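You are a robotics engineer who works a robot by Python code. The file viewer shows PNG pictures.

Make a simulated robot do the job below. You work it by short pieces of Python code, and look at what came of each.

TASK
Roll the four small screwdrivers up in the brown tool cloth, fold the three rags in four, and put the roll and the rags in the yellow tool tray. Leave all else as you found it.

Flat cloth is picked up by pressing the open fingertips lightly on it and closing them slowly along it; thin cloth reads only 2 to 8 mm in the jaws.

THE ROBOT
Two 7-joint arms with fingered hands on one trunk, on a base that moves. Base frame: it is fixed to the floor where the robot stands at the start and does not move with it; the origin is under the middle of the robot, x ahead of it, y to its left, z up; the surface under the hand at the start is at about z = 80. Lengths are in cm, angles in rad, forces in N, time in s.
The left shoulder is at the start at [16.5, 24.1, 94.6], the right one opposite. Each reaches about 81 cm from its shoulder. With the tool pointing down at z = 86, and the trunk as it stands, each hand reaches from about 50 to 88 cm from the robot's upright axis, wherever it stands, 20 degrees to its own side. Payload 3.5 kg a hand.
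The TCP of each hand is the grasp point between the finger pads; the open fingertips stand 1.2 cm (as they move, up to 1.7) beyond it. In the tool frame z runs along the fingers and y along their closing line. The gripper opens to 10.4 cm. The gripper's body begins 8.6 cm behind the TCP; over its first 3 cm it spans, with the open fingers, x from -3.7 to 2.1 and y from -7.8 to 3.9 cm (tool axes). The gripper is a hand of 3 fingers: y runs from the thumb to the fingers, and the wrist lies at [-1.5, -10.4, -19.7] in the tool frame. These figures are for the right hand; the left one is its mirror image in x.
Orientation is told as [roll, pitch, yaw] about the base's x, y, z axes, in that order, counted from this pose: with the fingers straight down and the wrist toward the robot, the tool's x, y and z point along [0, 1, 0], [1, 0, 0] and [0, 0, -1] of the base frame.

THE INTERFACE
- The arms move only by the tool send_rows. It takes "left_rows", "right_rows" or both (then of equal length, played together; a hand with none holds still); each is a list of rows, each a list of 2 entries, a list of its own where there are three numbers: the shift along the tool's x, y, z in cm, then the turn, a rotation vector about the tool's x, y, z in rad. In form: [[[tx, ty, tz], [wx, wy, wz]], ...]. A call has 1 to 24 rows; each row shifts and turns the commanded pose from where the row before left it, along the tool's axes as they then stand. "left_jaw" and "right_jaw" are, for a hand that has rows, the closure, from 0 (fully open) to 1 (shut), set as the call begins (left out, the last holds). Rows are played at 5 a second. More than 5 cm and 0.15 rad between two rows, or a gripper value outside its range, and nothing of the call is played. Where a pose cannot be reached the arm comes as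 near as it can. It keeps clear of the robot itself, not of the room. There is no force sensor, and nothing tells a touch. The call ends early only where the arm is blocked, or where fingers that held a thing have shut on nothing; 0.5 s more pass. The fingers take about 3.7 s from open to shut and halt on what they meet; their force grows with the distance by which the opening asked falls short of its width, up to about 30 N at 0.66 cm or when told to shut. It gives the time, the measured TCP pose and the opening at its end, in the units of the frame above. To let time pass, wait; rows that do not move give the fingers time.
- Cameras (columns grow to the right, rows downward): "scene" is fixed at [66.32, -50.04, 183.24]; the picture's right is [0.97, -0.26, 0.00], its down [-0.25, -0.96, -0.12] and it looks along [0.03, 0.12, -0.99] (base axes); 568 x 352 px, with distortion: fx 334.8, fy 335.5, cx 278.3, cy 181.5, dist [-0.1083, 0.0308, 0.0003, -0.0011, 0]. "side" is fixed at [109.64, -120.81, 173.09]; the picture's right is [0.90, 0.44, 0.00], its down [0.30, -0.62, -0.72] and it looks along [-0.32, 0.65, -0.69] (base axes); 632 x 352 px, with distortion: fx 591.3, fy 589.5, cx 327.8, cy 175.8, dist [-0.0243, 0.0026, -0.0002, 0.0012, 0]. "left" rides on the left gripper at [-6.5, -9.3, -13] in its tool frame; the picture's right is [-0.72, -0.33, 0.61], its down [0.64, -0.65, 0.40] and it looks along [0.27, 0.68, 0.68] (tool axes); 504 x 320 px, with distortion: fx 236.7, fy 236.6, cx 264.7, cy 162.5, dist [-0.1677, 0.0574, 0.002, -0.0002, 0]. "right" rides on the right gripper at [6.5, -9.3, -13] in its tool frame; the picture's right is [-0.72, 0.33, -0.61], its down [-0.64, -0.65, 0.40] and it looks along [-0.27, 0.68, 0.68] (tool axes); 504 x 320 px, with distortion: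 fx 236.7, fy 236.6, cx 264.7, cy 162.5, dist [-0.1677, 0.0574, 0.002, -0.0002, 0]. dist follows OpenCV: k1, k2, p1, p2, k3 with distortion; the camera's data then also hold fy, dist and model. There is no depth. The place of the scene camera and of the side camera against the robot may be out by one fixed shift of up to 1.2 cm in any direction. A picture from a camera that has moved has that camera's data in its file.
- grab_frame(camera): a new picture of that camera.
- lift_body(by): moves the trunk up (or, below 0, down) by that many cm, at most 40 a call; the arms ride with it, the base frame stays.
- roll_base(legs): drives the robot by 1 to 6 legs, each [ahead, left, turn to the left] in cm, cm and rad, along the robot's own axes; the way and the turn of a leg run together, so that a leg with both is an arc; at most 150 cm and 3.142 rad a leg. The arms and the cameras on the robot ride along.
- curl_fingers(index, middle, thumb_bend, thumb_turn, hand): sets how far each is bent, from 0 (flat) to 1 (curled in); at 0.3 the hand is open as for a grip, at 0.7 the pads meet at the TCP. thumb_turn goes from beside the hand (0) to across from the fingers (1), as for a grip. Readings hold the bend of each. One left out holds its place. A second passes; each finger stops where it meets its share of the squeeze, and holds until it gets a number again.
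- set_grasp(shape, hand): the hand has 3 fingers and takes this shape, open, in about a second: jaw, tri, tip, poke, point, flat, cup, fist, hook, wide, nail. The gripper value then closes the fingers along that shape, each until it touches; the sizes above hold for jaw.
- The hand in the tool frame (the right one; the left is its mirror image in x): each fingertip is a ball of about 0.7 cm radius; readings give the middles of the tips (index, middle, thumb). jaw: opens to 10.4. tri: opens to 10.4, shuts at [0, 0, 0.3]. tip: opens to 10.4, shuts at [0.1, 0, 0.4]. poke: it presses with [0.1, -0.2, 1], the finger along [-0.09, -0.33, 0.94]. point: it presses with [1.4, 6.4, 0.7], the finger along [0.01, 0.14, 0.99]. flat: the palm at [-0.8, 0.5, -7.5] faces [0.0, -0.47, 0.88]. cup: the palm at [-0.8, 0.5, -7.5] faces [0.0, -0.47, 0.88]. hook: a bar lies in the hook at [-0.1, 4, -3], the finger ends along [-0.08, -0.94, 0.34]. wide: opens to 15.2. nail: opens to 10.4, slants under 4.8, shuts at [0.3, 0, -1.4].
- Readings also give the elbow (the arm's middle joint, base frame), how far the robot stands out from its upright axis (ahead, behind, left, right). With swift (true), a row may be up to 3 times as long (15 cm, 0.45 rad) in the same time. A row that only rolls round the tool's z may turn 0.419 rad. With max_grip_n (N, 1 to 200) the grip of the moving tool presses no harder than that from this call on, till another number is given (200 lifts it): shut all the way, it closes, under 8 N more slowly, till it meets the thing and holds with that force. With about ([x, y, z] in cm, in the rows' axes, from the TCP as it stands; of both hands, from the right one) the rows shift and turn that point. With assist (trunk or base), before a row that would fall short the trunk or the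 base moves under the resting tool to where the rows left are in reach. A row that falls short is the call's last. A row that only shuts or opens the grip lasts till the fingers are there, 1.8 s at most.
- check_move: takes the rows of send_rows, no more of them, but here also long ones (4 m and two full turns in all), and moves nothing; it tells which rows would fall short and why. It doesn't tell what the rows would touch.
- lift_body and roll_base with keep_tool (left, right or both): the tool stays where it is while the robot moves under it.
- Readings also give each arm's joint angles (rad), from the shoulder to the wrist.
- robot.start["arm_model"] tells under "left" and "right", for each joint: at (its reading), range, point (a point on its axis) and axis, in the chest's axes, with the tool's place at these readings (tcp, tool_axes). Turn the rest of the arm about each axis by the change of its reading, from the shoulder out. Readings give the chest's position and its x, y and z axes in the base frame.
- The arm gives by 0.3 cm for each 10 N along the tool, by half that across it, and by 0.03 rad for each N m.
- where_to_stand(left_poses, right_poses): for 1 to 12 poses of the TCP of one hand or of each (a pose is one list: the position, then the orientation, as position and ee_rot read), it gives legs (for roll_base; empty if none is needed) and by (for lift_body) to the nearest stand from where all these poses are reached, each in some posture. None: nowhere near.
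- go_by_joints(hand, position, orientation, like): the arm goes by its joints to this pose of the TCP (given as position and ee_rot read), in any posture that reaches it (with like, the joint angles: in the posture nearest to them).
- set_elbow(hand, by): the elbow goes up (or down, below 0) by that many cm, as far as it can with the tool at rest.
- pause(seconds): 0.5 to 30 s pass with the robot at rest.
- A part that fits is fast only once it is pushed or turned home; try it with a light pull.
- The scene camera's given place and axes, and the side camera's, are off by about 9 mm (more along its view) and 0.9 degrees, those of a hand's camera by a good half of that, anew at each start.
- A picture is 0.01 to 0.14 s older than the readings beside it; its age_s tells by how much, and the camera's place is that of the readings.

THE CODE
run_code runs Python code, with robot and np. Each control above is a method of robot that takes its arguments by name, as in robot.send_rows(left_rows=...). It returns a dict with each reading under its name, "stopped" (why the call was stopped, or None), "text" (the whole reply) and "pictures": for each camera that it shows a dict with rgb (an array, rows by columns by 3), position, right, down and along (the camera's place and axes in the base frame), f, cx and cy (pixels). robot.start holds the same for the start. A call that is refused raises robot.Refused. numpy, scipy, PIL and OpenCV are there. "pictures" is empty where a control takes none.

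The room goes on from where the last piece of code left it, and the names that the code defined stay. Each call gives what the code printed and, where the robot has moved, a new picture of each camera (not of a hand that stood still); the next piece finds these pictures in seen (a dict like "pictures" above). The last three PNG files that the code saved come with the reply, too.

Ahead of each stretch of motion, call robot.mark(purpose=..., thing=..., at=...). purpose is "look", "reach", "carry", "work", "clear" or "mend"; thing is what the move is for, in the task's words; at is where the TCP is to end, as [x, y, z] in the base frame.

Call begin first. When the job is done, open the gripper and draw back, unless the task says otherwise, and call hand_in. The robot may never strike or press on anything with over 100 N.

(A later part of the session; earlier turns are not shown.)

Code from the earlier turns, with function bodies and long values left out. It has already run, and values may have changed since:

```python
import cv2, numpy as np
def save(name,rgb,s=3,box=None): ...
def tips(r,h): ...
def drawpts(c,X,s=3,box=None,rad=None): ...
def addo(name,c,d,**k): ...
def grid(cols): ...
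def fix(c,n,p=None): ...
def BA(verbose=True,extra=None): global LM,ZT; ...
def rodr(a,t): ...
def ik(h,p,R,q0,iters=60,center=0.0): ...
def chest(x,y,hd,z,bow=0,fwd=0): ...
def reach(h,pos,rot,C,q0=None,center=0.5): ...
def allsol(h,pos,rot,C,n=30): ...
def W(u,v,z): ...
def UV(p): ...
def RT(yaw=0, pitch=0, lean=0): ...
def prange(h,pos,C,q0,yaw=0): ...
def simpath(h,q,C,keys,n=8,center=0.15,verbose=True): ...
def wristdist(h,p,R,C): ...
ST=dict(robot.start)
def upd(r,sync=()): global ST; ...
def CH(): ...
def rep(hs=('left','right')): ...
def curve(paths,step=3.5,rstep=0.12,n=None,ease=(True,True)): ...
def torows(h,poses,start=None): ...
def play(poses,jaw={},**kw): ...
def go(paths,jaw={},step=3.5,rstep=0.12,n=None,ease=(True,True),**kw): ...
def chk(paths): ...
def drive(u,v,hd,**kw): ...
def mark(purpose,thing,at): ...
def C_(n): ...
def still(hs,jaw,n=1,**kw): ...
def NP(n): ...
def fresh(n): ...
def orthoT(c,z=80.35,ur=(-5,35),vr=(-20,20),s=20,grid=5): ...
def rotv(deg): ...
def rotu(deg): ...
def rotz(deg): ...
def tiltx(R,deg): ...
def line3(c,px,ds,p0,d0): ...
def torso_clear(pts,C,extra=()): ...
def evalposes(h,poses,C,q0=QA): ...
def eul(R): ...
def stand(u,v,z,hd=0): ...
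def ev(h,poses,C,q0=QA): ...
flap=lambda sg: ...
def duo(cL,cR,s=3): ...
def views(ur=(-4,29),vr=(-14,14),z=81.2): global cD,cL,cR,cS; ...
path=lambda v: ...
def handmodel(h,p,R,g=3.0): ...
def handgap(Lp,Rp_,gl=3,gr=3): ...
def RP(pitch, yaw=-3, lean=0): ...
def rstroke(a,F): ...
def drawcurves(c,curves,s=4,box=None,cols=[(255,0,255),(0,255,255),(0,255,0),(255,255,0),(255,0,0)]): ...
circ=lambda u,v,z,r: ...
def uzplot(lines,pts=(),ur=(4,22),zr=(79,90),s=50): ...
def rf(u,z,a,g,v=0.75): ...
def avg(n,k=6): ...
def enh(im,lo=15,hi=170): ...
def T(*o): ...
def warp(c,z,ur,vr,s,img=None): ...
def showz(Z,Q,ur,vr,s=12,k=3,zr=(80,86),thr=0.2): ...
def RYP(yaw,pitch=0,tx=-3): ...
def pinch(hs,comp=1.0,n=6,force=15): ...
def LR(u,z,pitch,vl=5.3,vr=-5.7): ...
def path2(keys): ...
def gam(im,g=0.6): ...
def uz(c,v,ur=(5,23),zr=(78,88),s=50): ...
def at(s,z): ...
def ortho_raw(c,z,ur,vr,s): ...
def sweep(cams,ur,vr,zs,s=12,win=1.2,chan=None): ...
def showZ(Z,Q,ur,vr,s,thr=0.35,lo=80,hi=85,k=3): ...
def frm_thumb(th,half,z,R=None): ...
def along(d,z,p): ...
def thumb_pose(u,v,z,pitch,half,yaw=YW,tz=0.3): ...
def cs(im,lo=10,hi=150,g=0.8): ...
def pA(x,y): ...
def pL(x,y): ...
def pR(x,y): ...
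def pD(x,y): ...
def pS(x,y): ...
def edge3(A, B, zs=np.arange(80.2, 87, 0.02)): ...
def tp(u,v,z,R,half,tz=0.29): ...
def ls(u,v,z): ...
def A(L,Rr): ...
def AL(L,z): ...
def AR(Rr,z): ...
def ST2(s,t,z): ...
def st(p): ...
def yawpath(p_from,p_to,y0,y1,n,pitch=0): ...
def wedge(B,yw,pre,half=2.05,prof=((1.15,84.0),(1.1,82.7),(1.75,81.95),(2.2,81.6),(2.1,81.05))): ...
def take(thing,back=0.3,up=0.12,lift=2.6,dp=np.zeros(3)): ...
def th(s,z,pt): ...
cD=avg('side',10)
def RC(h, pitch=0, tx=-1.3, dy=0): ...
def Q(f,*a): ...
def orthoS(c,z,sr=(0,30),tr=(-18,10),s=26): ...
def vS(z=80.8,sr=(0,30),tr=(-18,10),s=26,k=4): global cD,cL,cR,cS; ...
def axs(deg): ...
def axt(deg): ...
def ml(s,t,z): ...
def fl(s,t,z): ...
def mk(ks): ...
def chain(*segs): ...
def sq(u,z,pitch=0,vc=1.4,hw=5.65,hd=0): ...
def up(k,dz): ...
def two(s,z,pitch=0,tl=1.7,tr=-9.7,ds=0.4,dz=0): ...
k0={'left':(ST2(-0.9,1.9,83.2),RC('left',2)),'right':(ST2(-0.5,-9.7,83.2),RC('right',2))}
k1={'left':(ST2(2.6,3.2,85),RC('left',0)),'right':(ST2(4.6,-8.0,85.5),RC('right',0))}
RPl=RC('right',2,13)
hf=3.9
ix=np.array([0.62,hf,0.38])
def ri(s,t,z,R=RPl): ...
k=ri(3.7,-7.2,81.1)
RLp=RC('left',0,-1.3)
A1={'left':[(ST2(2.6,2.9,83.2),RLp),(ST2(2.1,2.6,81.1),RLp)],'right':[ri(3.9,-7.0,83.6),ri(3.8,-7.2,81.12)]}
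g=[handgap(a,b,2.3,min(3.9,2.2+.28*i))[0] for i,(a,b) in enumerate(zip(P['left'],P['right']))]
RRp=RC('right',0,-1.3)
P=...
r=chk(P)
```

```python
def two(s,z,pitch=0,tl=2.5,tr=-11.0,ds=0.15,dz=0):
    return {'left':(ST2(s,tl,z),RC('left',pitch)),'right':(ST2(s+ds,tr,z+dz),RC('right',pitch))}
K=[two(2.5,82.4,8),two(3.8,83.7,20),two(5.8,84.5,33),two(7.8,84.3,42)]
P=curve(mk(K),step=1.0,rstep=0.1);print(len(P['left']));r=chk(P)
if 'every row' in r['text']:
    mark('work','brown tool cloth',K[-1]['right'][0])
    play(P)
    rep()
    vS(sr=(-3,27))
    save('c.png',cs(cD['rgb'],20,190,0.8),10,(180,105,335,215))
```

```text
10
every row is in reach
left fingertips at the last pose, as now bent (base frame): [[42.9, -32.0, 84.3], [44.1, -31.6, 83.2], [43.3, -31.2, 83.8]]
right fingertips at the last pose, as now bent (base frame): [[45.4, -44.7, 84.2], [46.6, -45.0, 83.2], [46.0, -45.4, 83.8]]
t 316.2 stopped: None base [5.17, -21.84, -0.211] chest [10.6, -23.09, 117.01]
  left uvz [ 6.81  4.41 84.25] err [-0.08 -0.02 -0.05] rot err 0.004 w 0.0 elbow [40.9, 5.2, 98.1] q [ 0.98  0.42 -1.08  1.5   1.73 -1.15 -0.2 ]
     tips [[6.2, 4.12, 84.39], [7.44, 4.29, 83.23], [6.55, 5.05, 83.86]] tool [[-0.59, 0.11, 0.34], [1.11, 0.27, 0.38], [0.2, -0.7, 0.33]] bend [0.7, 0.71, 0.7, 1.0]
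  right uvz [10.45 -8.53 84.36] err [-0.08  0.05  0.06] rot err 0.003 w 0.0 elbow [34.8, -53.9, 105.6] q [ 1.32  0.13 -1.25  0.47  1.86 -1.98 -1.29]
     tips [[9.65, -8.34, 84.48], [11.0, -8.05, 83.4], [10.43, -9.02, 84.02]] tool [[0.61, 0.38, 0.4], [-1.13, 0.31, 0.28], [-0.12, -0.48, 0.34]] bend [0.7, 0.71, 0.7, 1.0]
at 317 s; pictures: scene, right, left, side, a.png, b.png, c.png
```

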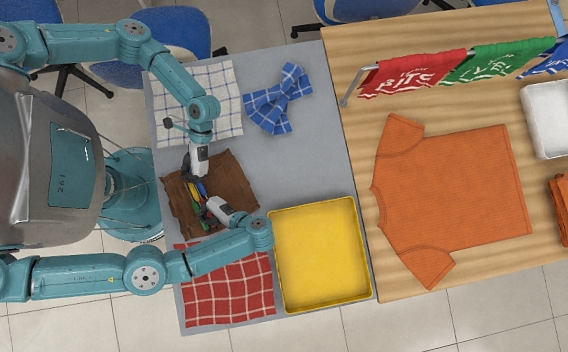

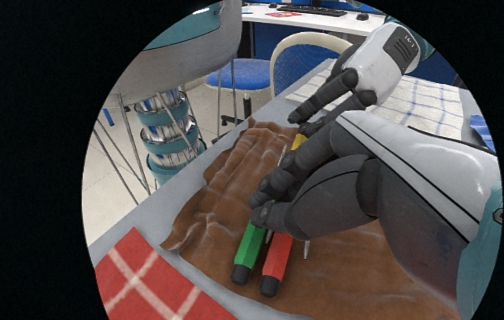

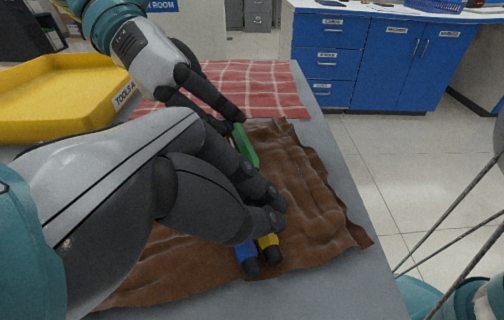

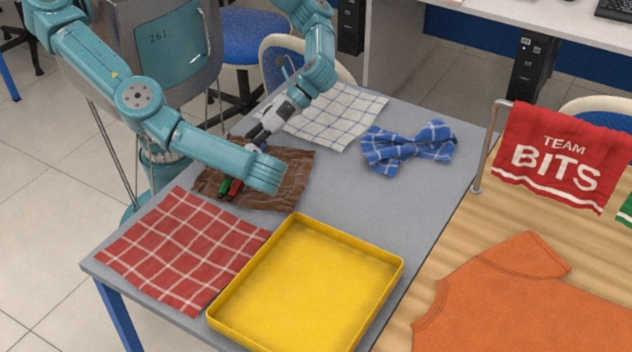

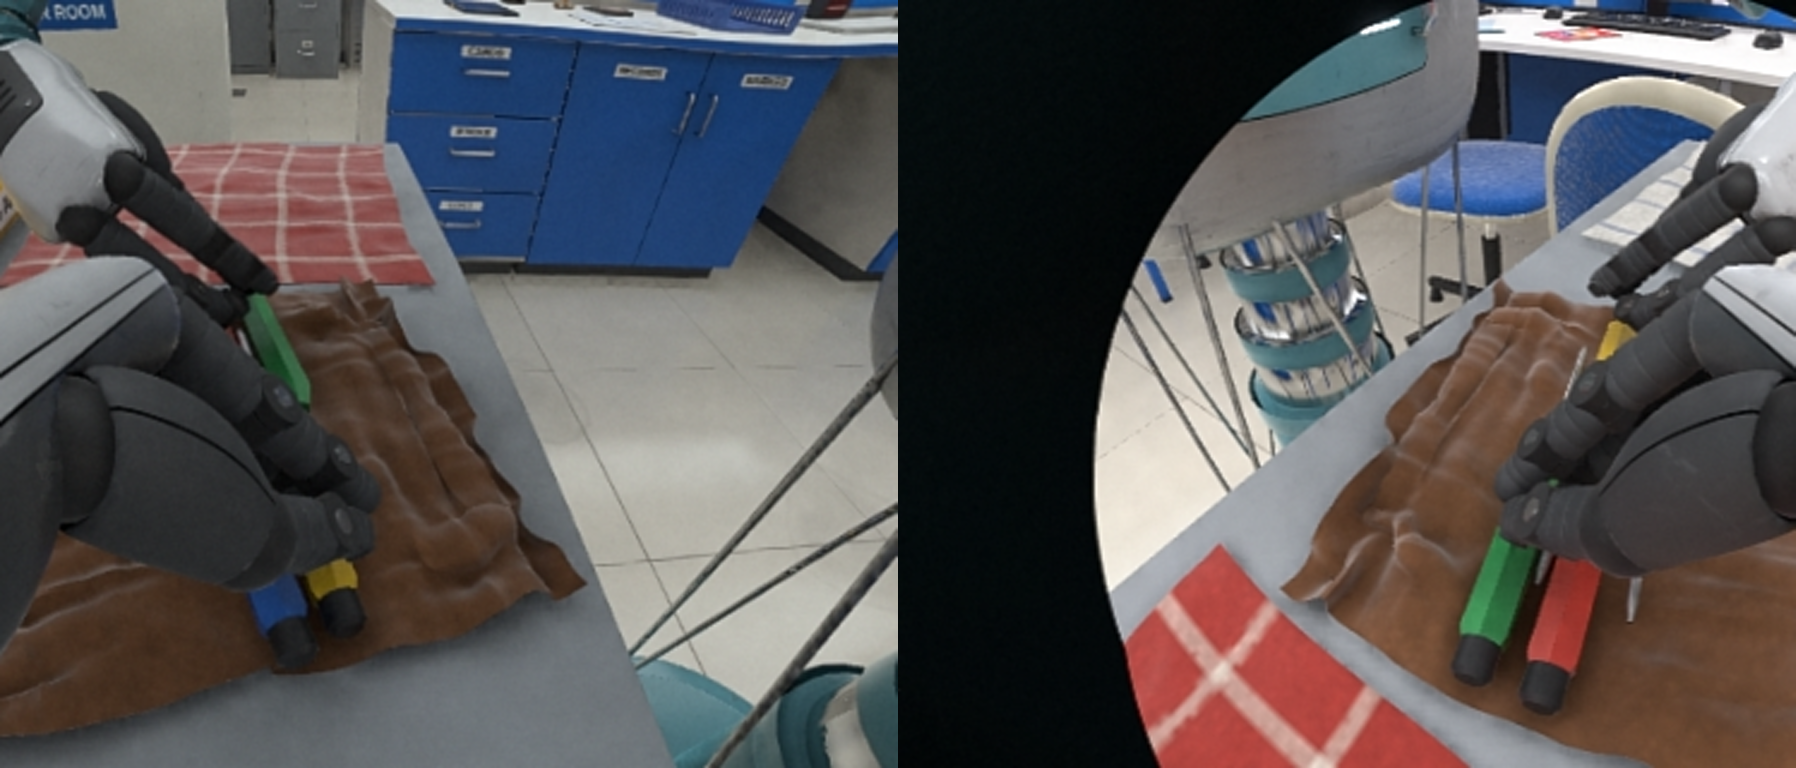

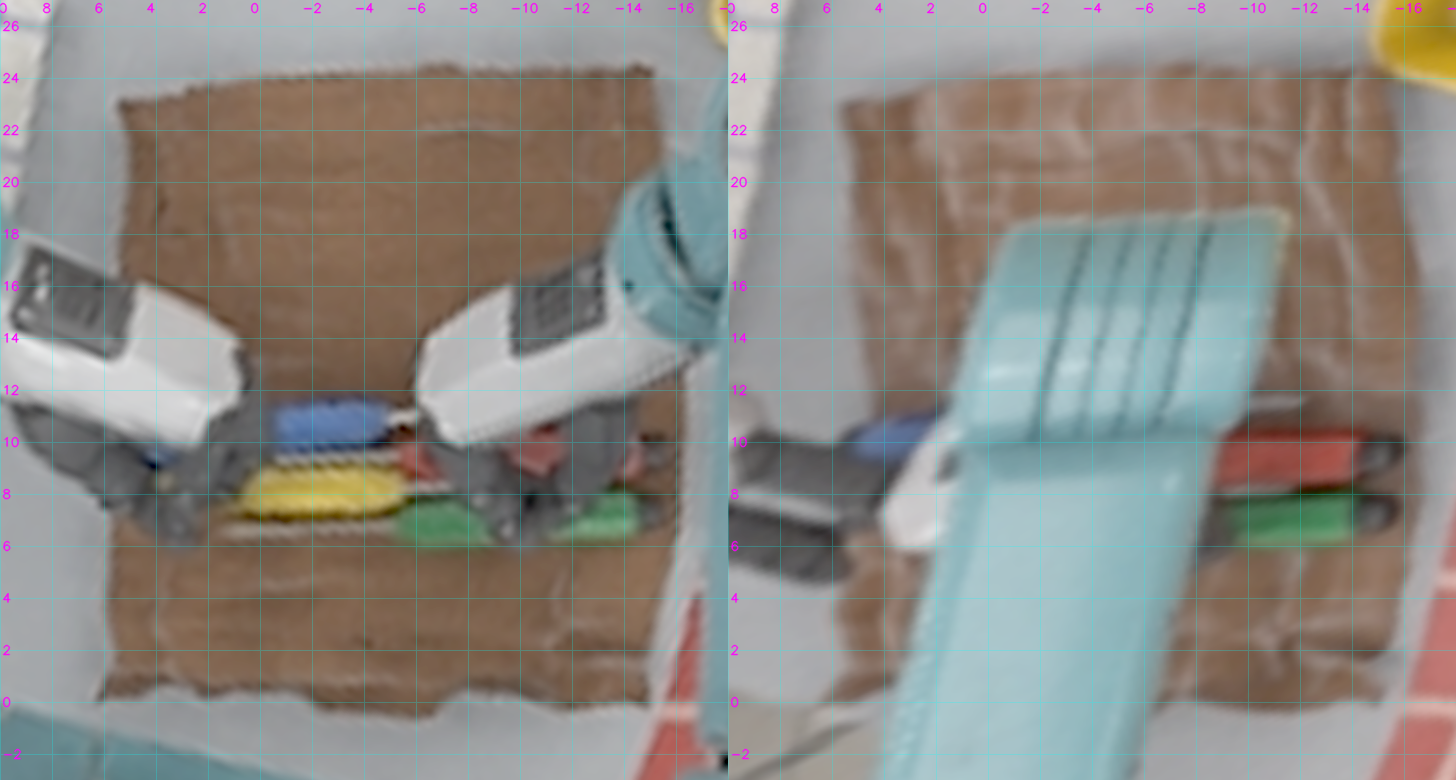

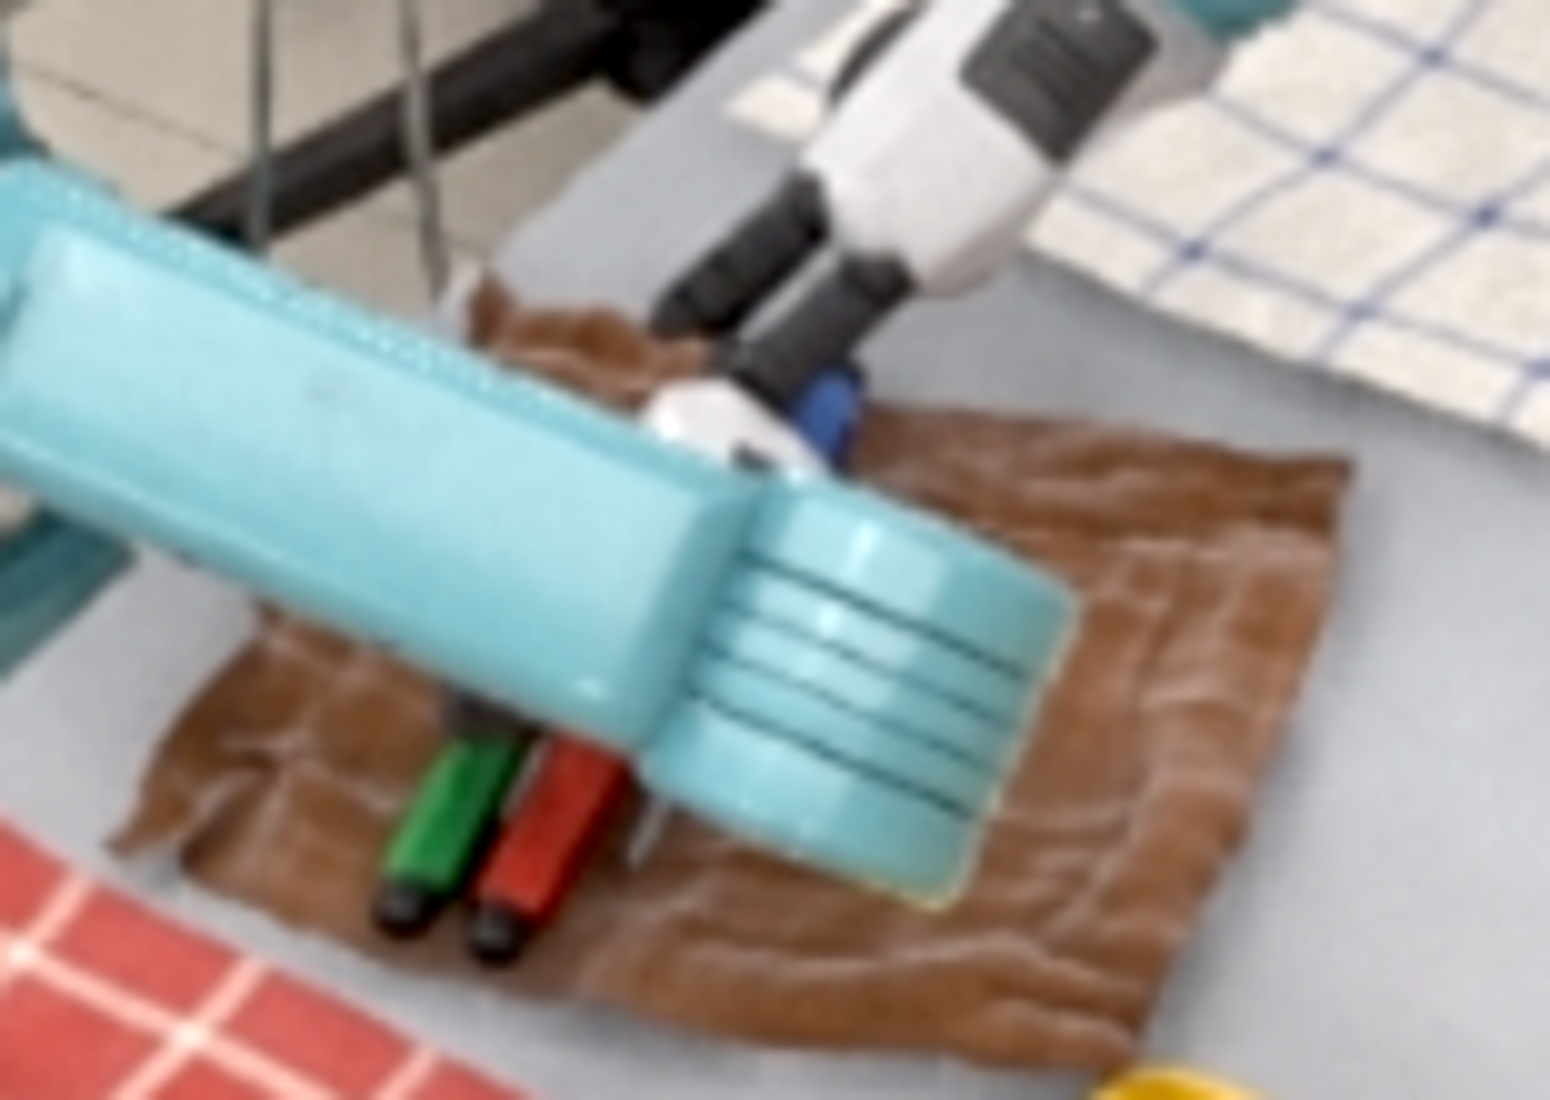

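```python
def two(s,z,pitch=0,tl=1.9,tr=-11.6,ds=0.1,dz=0):
    return {'left':(ST2(s,tl,z),RC('left',pitch)),'right':(ST2(s+ds,tr,z+dz),rotz(15)@rotv(pitch)@tiltx(RT(85),-1.3))}
K=[two(4.2,84.6,18),two(2.6,83.3,2),two(2.4,81.1,0)]
P=curve(mk(K),step=1.6,rstep=0.13);print(len(P['left']));r=chk(P)
if 'every row' in r['text']:
    mark('mend','brown tool cloth',K[-1]['right'][0])
    play(P,{'left':0.64,'right':0.64})
    rep();print([[st(t).round(1).tolist() for t in tips(ST,h)] for h in ('left','right')])
    vS(sr=(-3,27))
```

```text
9
every row is in reach
left fingertips at the last pose, as now bent (base frame): [[37.7, -33.5, 80.7], [39.4, -33.3, 80.7], [38.3, -32.5, 80.7]]
right fingertips at the last pose, as now bent (base frame): [[40.0, -46.1, 80.7], [41.8, -46.1, 80.8], [40.8, -47.0, 80.8]]
t 321.5 stopped: None base [5.17, -21.84, -0.211] chest [10.55, -23.06, 117.08]
  left uvz [ 1.77  2.44 81.25] err [-0.06 -0.01  0.15] rot err 0.005 w 3.86 elbow [40.4, 5.4, 97.6] q [ 0.98  0.43 -1.4   2.09  0.66 -1.12  0.38]
     tips [[1.81, -0.1, 80.86], [3.48, 0.17, 80.81], [1.13, 5.1, 80.91]] tool [[-0.62, 2.45, 0.44], [1.06, 2.63, 0.5], [0.08, -2.74, 0.28]] bend [0.56, 0.56, 0.54, 1.0]
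  right uvz [  5.33 -10.56  81.29] err [-0.09  0.01  0.19] rot err 0.003 w 3.83 elbow [19.0, -71.3, 102.8] q [ 0.96  0.87 -1.09  1.81  1.68 -1.23 -1.15]
     tips [[4.36, -8.16, 80.83], [5.98, -7.81, 80.99], [5.82, -13.05, 80.94]] tool [[0.54, 2.52, 0.51], [-1.12, 2.59, 0.36], [-0.05, -2.54, 0.3]] bend [0.56, 0.56, 0.55, 1.0]
[[[1.7, -0.6, 80.9], [3.4, -0.7, 80.8], [2.4, 4.6, 80.9]], [[2.1, -9.0, 80.8], [3.8, -9.1, 81.0], [2.2, -14.1, 80.9]]]
at 321 s; pictures: scene, right, left, side, a.png, b.png, c.png
```

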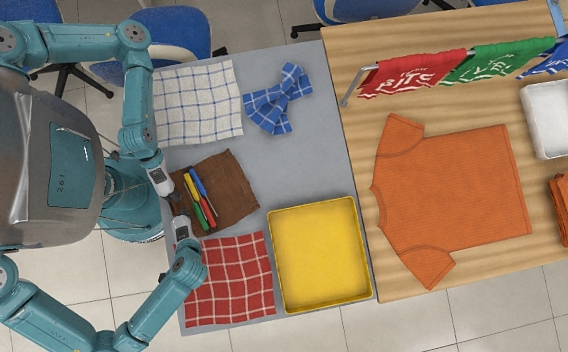

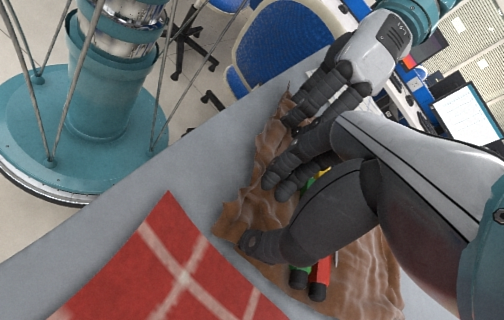

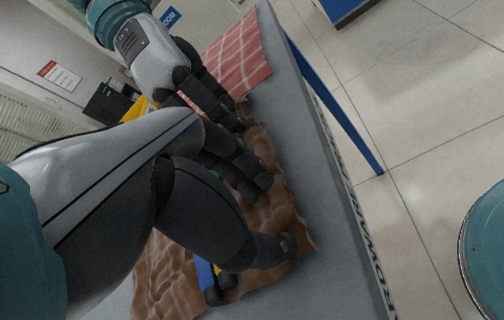

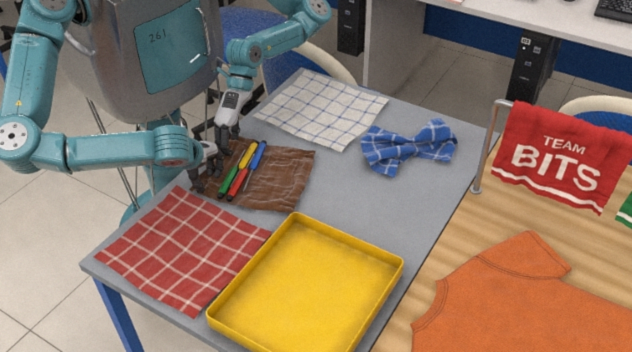

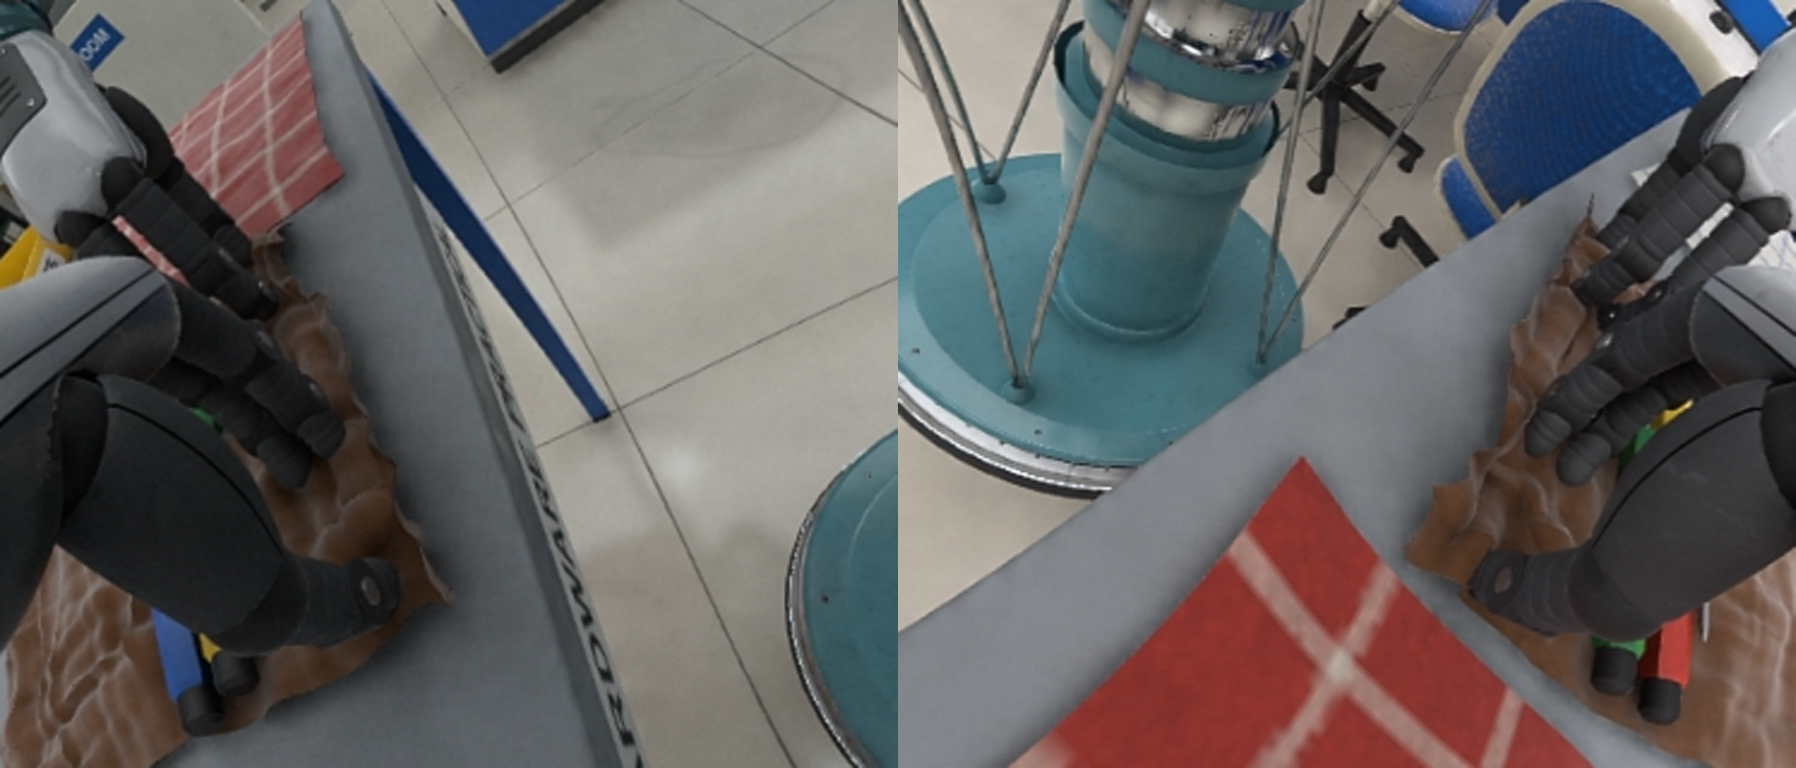

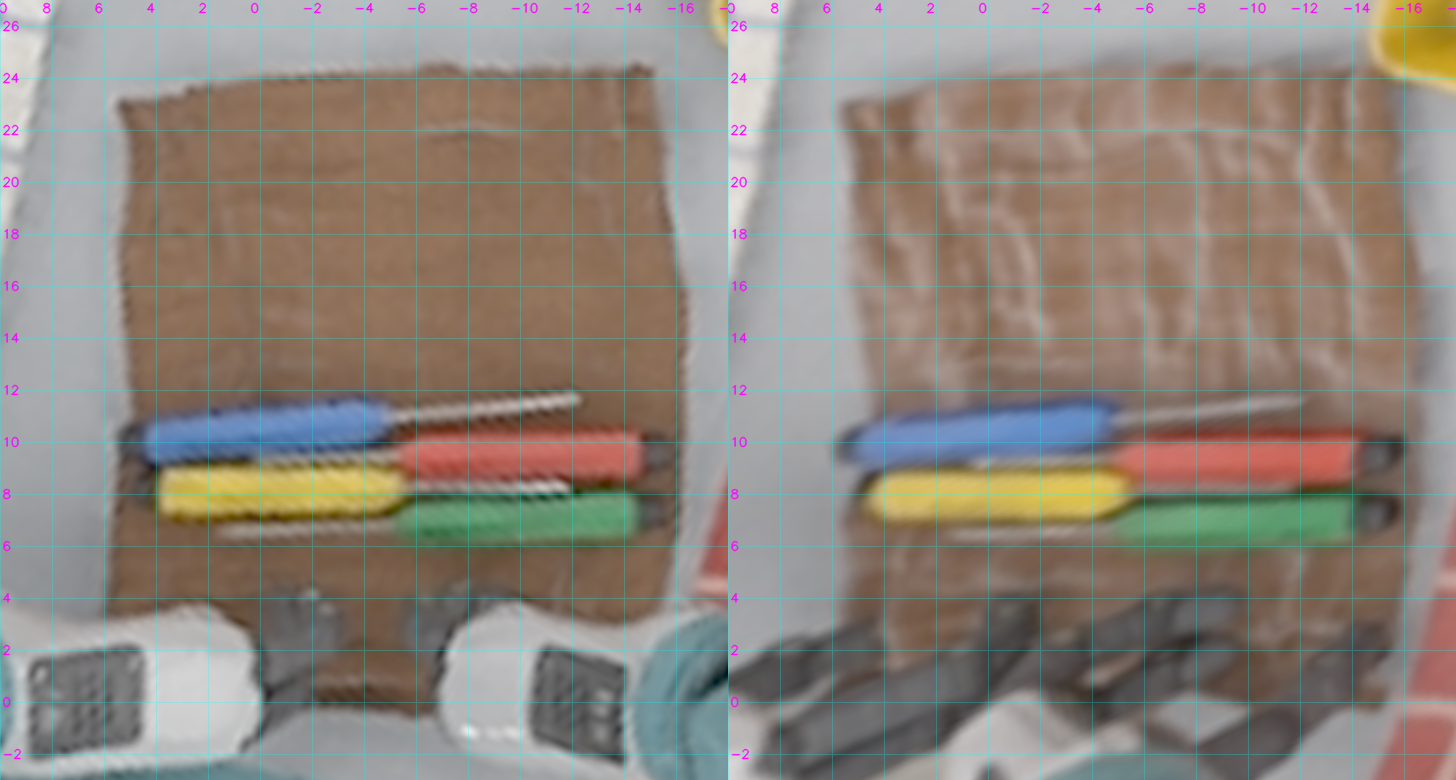

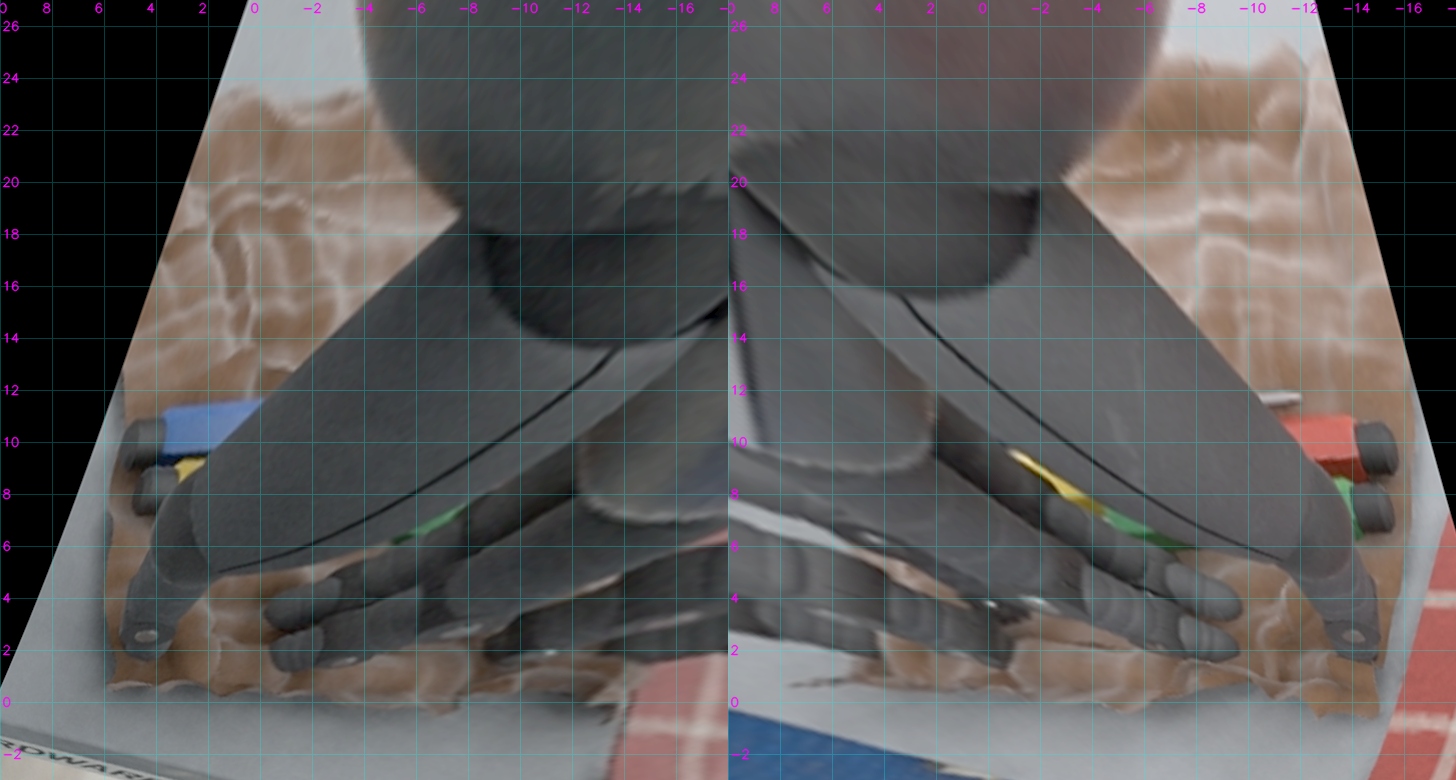

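```python
mark('work','brown tool cloth',ST2(8,-9.8,84))
pinch(['left','right'],1.8,8,12)
rep()
def two(s,z,pitch=0,tl=0.15,tr=-9.85,ds=0.2,dz=0):
    return {'left':(ST2(s,tl,z),RC('left',pitch)),'right':(ST2(s+ds,tr,z+dz),rotz(15)@rotv(pitch)@tiltx(RT(85),-1.3))}
P=curve(mk([two(2.9,82.8,5)]),step=0.6)
play(P)
rep()
vS(sr=(-3,27))
save('c.png',cs(cD['rgb'],20,190,0.8),10,(180,105,335,215))
```

```text
t 323.6 stopped: None base [5.17, -21.84, -0.211] chest [10.53, -23.05, 117.06]
  left uvz [ 2.19  0.68 81.34] err [-0.11 -0.03  0.24] rot err 0.004 w 0.0 elbow [40.7, 3.6, 97.5] q [ 0.99  0.37 -1.39  2.03  0.66 -1.13  0.38]
     tips [[1.68, 0.38, 80.96], [3.26, 0.81, 80.94], [2.03, 1.58, 80.89]] tool [[-0.57, 0.15, 0.38], [1.07, 0.15, 0.41], [0.08, -0.92, 0.43]] bend [0.7, 0.71, 0.7, 1.0]
  right uvz [ 5.13 -8.81 81.4 ] err [ 0.02 -0.03  0.3 ] rot err 0.005 w 0.0 elbow [19.6, -70.7, 102.3] q [ 0.96  0.84 -1.1   1.84  1.64 -1.22 -1.09]
     tips [[4.37, -8.7, 81.02], [6.18, -8.41, 80.89], [5.49, -9.72, 81.07]] tool [[0.73, 0.23, 0.38], [-1.1, 0.2, 0.52], [-0.2, -0.96, 0.31]] bend [0.7, 0.71, 0.7, 1.0]
t 325.1 stopped: None base [5.17, -21.84, -0.211] chest [10.6, -23.09, 117.06]
  left uvz [ 2.74  0.85 82.73] err [-0.02 -0.04 -0.07] rot err 0.004 w 0.0 elbow [41.3, 4.2, 98.3] q [ 1.02  0.39 -1.34  2.01  0.81 -1.1   0.34]
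     tips [[2.41, 0.39, 82.43], [3.78, 0.97, 82.23], [2.72, 1.78, 82.23]] tool [[-0.42, 0.35, 0.35], [1.07, 0.15, 0.41], [0.26, -0.91, 0.46]] bend [0.7, 0.71, 0.7, 1.0]
  right uvz [ 5.5  -8.72 82.74] err [-0.04 -0.   -0.06] rot err 0.004 w 0.0 elbow [21.4, -70.0, 102.7] q [ 1.02  0.79 -1.1   1.77  1.7  -1.32 -1.04]
     tips [[5.07, -8.54, 82.39], [6.51, -8.46, 82.26], [5.82, -9.71, 82.21]] tool [[0.36, 0.24, 0.39], [-1.08, 0.08, 0.39], [-0.19, -1.04, 0.5]] bend [0.7, 0.71, 0.7, 1.0]
at 326 s; pictures: scene, right, left, side, a.png, b.png, c.png
```

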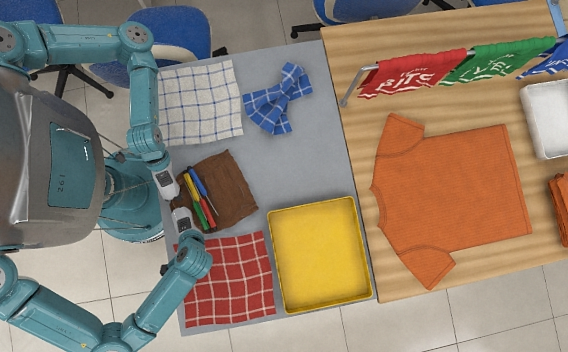

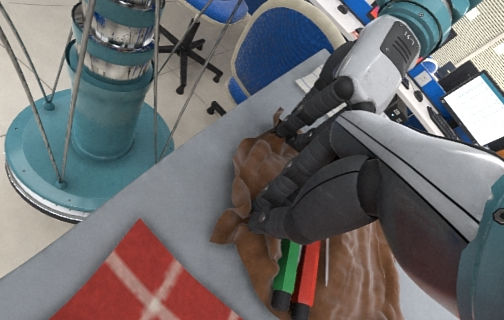

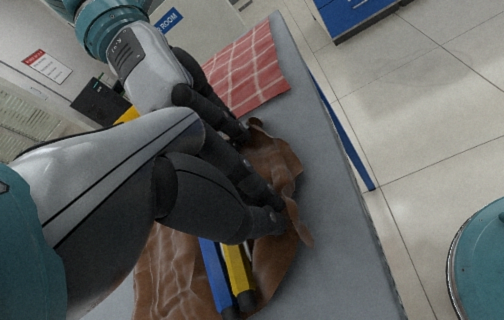

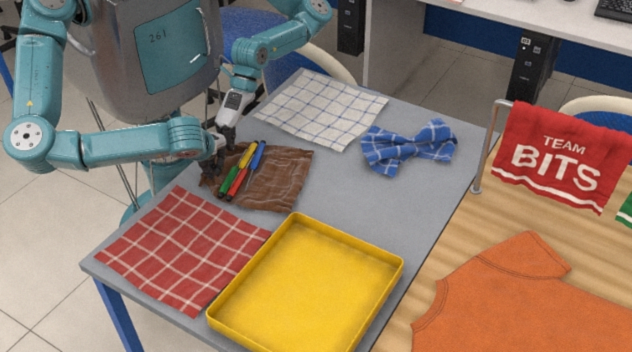

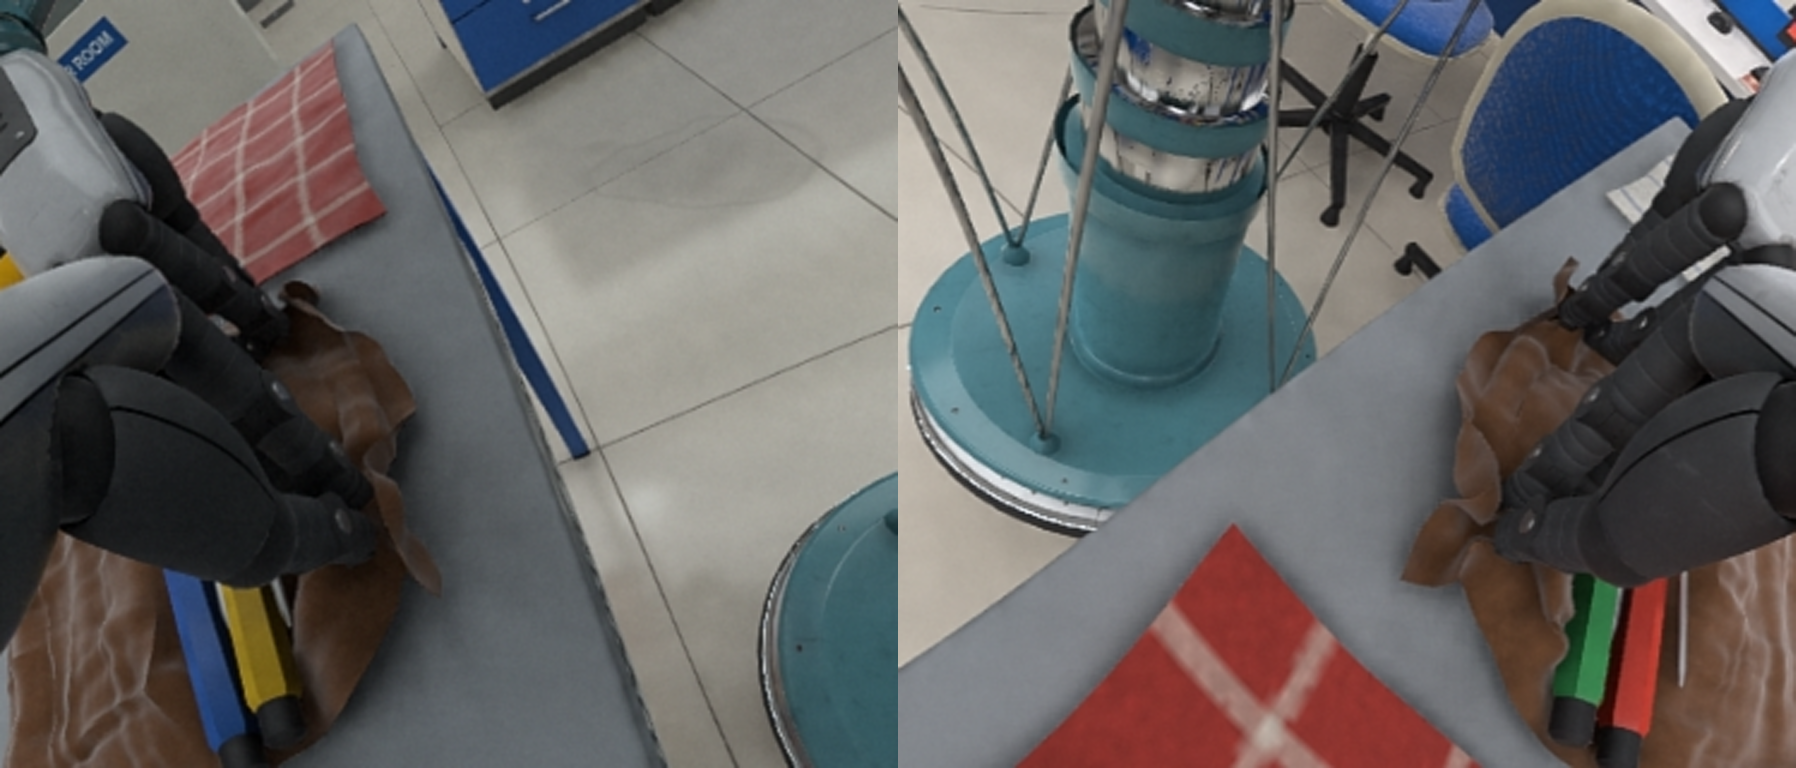

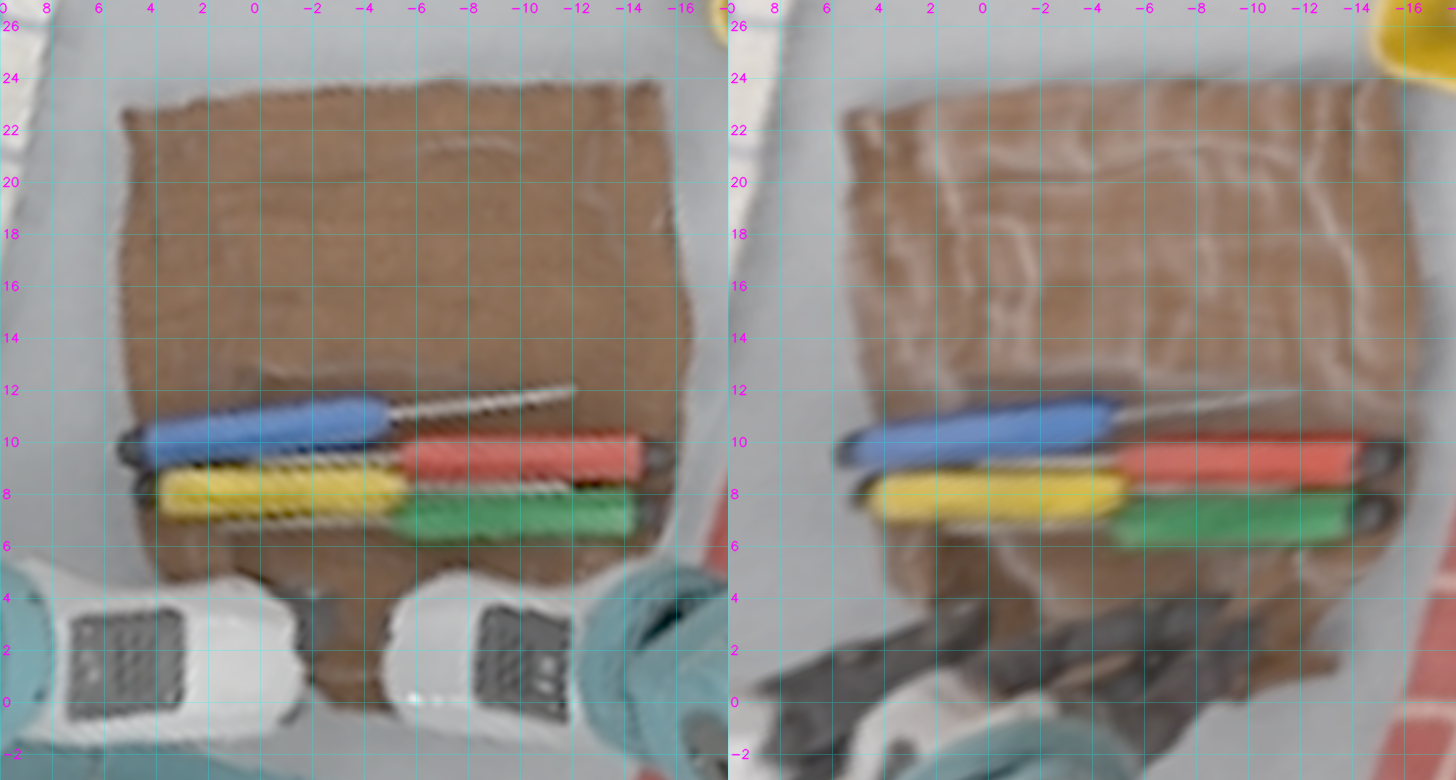

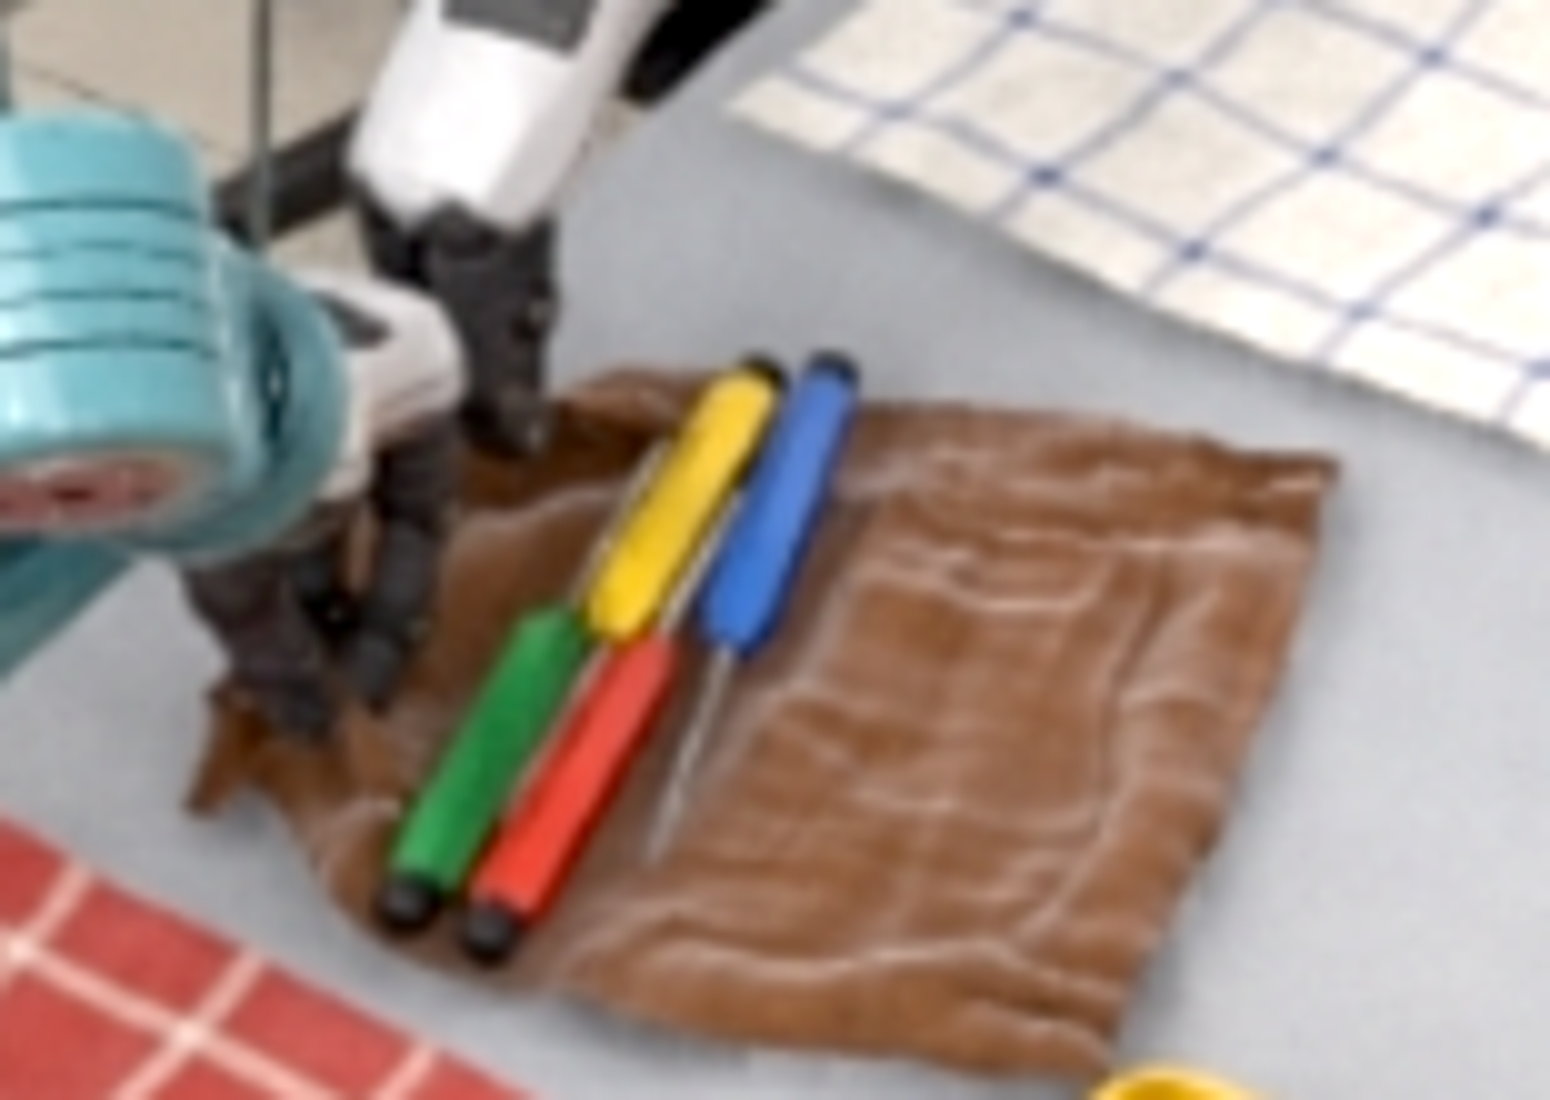

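```python
K=[two(4.1,83.9,14),two(5.9,84.5,24),two(7.9,84.2,31)]
P=curve(mk(K),step=0.9,rstep=0.1);print(len(P['left']));r=chk(P)
if 'every row' in r['text']:
    mark('work','brown tool cloth',K[-1]['right'][0])
    play(P)
    rep()
    vS(sr=(-3,27))
    save('c.png',cs(cD['rgb'],20,190,0.8),10,(180,105,335,215))
```

```text
9
every row is in reach
left fingertips at the last pose, as now bent (base frame): [[43.5, -34.4, 84.0], [44.8, -34.1, 83.2], [43.8, -33.2, 83.7]]
right fingertips at the last pose, as now bent (base frame): [[45.4, -43.6, 84.0], [46.6, -43.6, 83.3], [45.9, -44.8, 83.8]]
t 327.9 stopped: None base [5.17, -21.84, -0.211] chest [10.6, -23.07, 117.04]
  left uvz [ 7.53  2.17 84.14] err [-0.06 -0.01 -0.06] rot err 0.002 w 0.0 elbow [42.1, 4.3, 99.5] q [ 1.05  0.4  -1.18  1.58  1.56 -1.05 -0.11]
     tips [[7.11, 1.69, 84.06], [8.26, 2.2, 83.24], [7.33, 2.93, 83.67]] tool [[-0.42, 0.35, 0.35], [1.07, 0.15, 0.41], [0.24, -0.79, 0.38]] bend [0.7, 0.71, 0.7, 1.0]
  right uvz [10.26 -7.33 84.16] err [-0.11  0.1  -0.04] rot err 0.003 w 0.0 elbow [31.4, -60.6, 104.0] q [ 1.24  0.36 -1.19  1.02  1.84 -1.74 -1.05]
     tips [[9.71, -7.19, 84.0], [10.96, -7.15, 83.27], [10.35, -8.39, 83.66]] tool [[0.36, 0.24, 0.39], [-1.08, 0.08, 0.39], [-0.19, -1.04, 0.5]] bend [0.7, 0.71, 0.7, 1.0]
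at 328 s; pictures: scene, right, left, side, a.png, b.png, c.png
```

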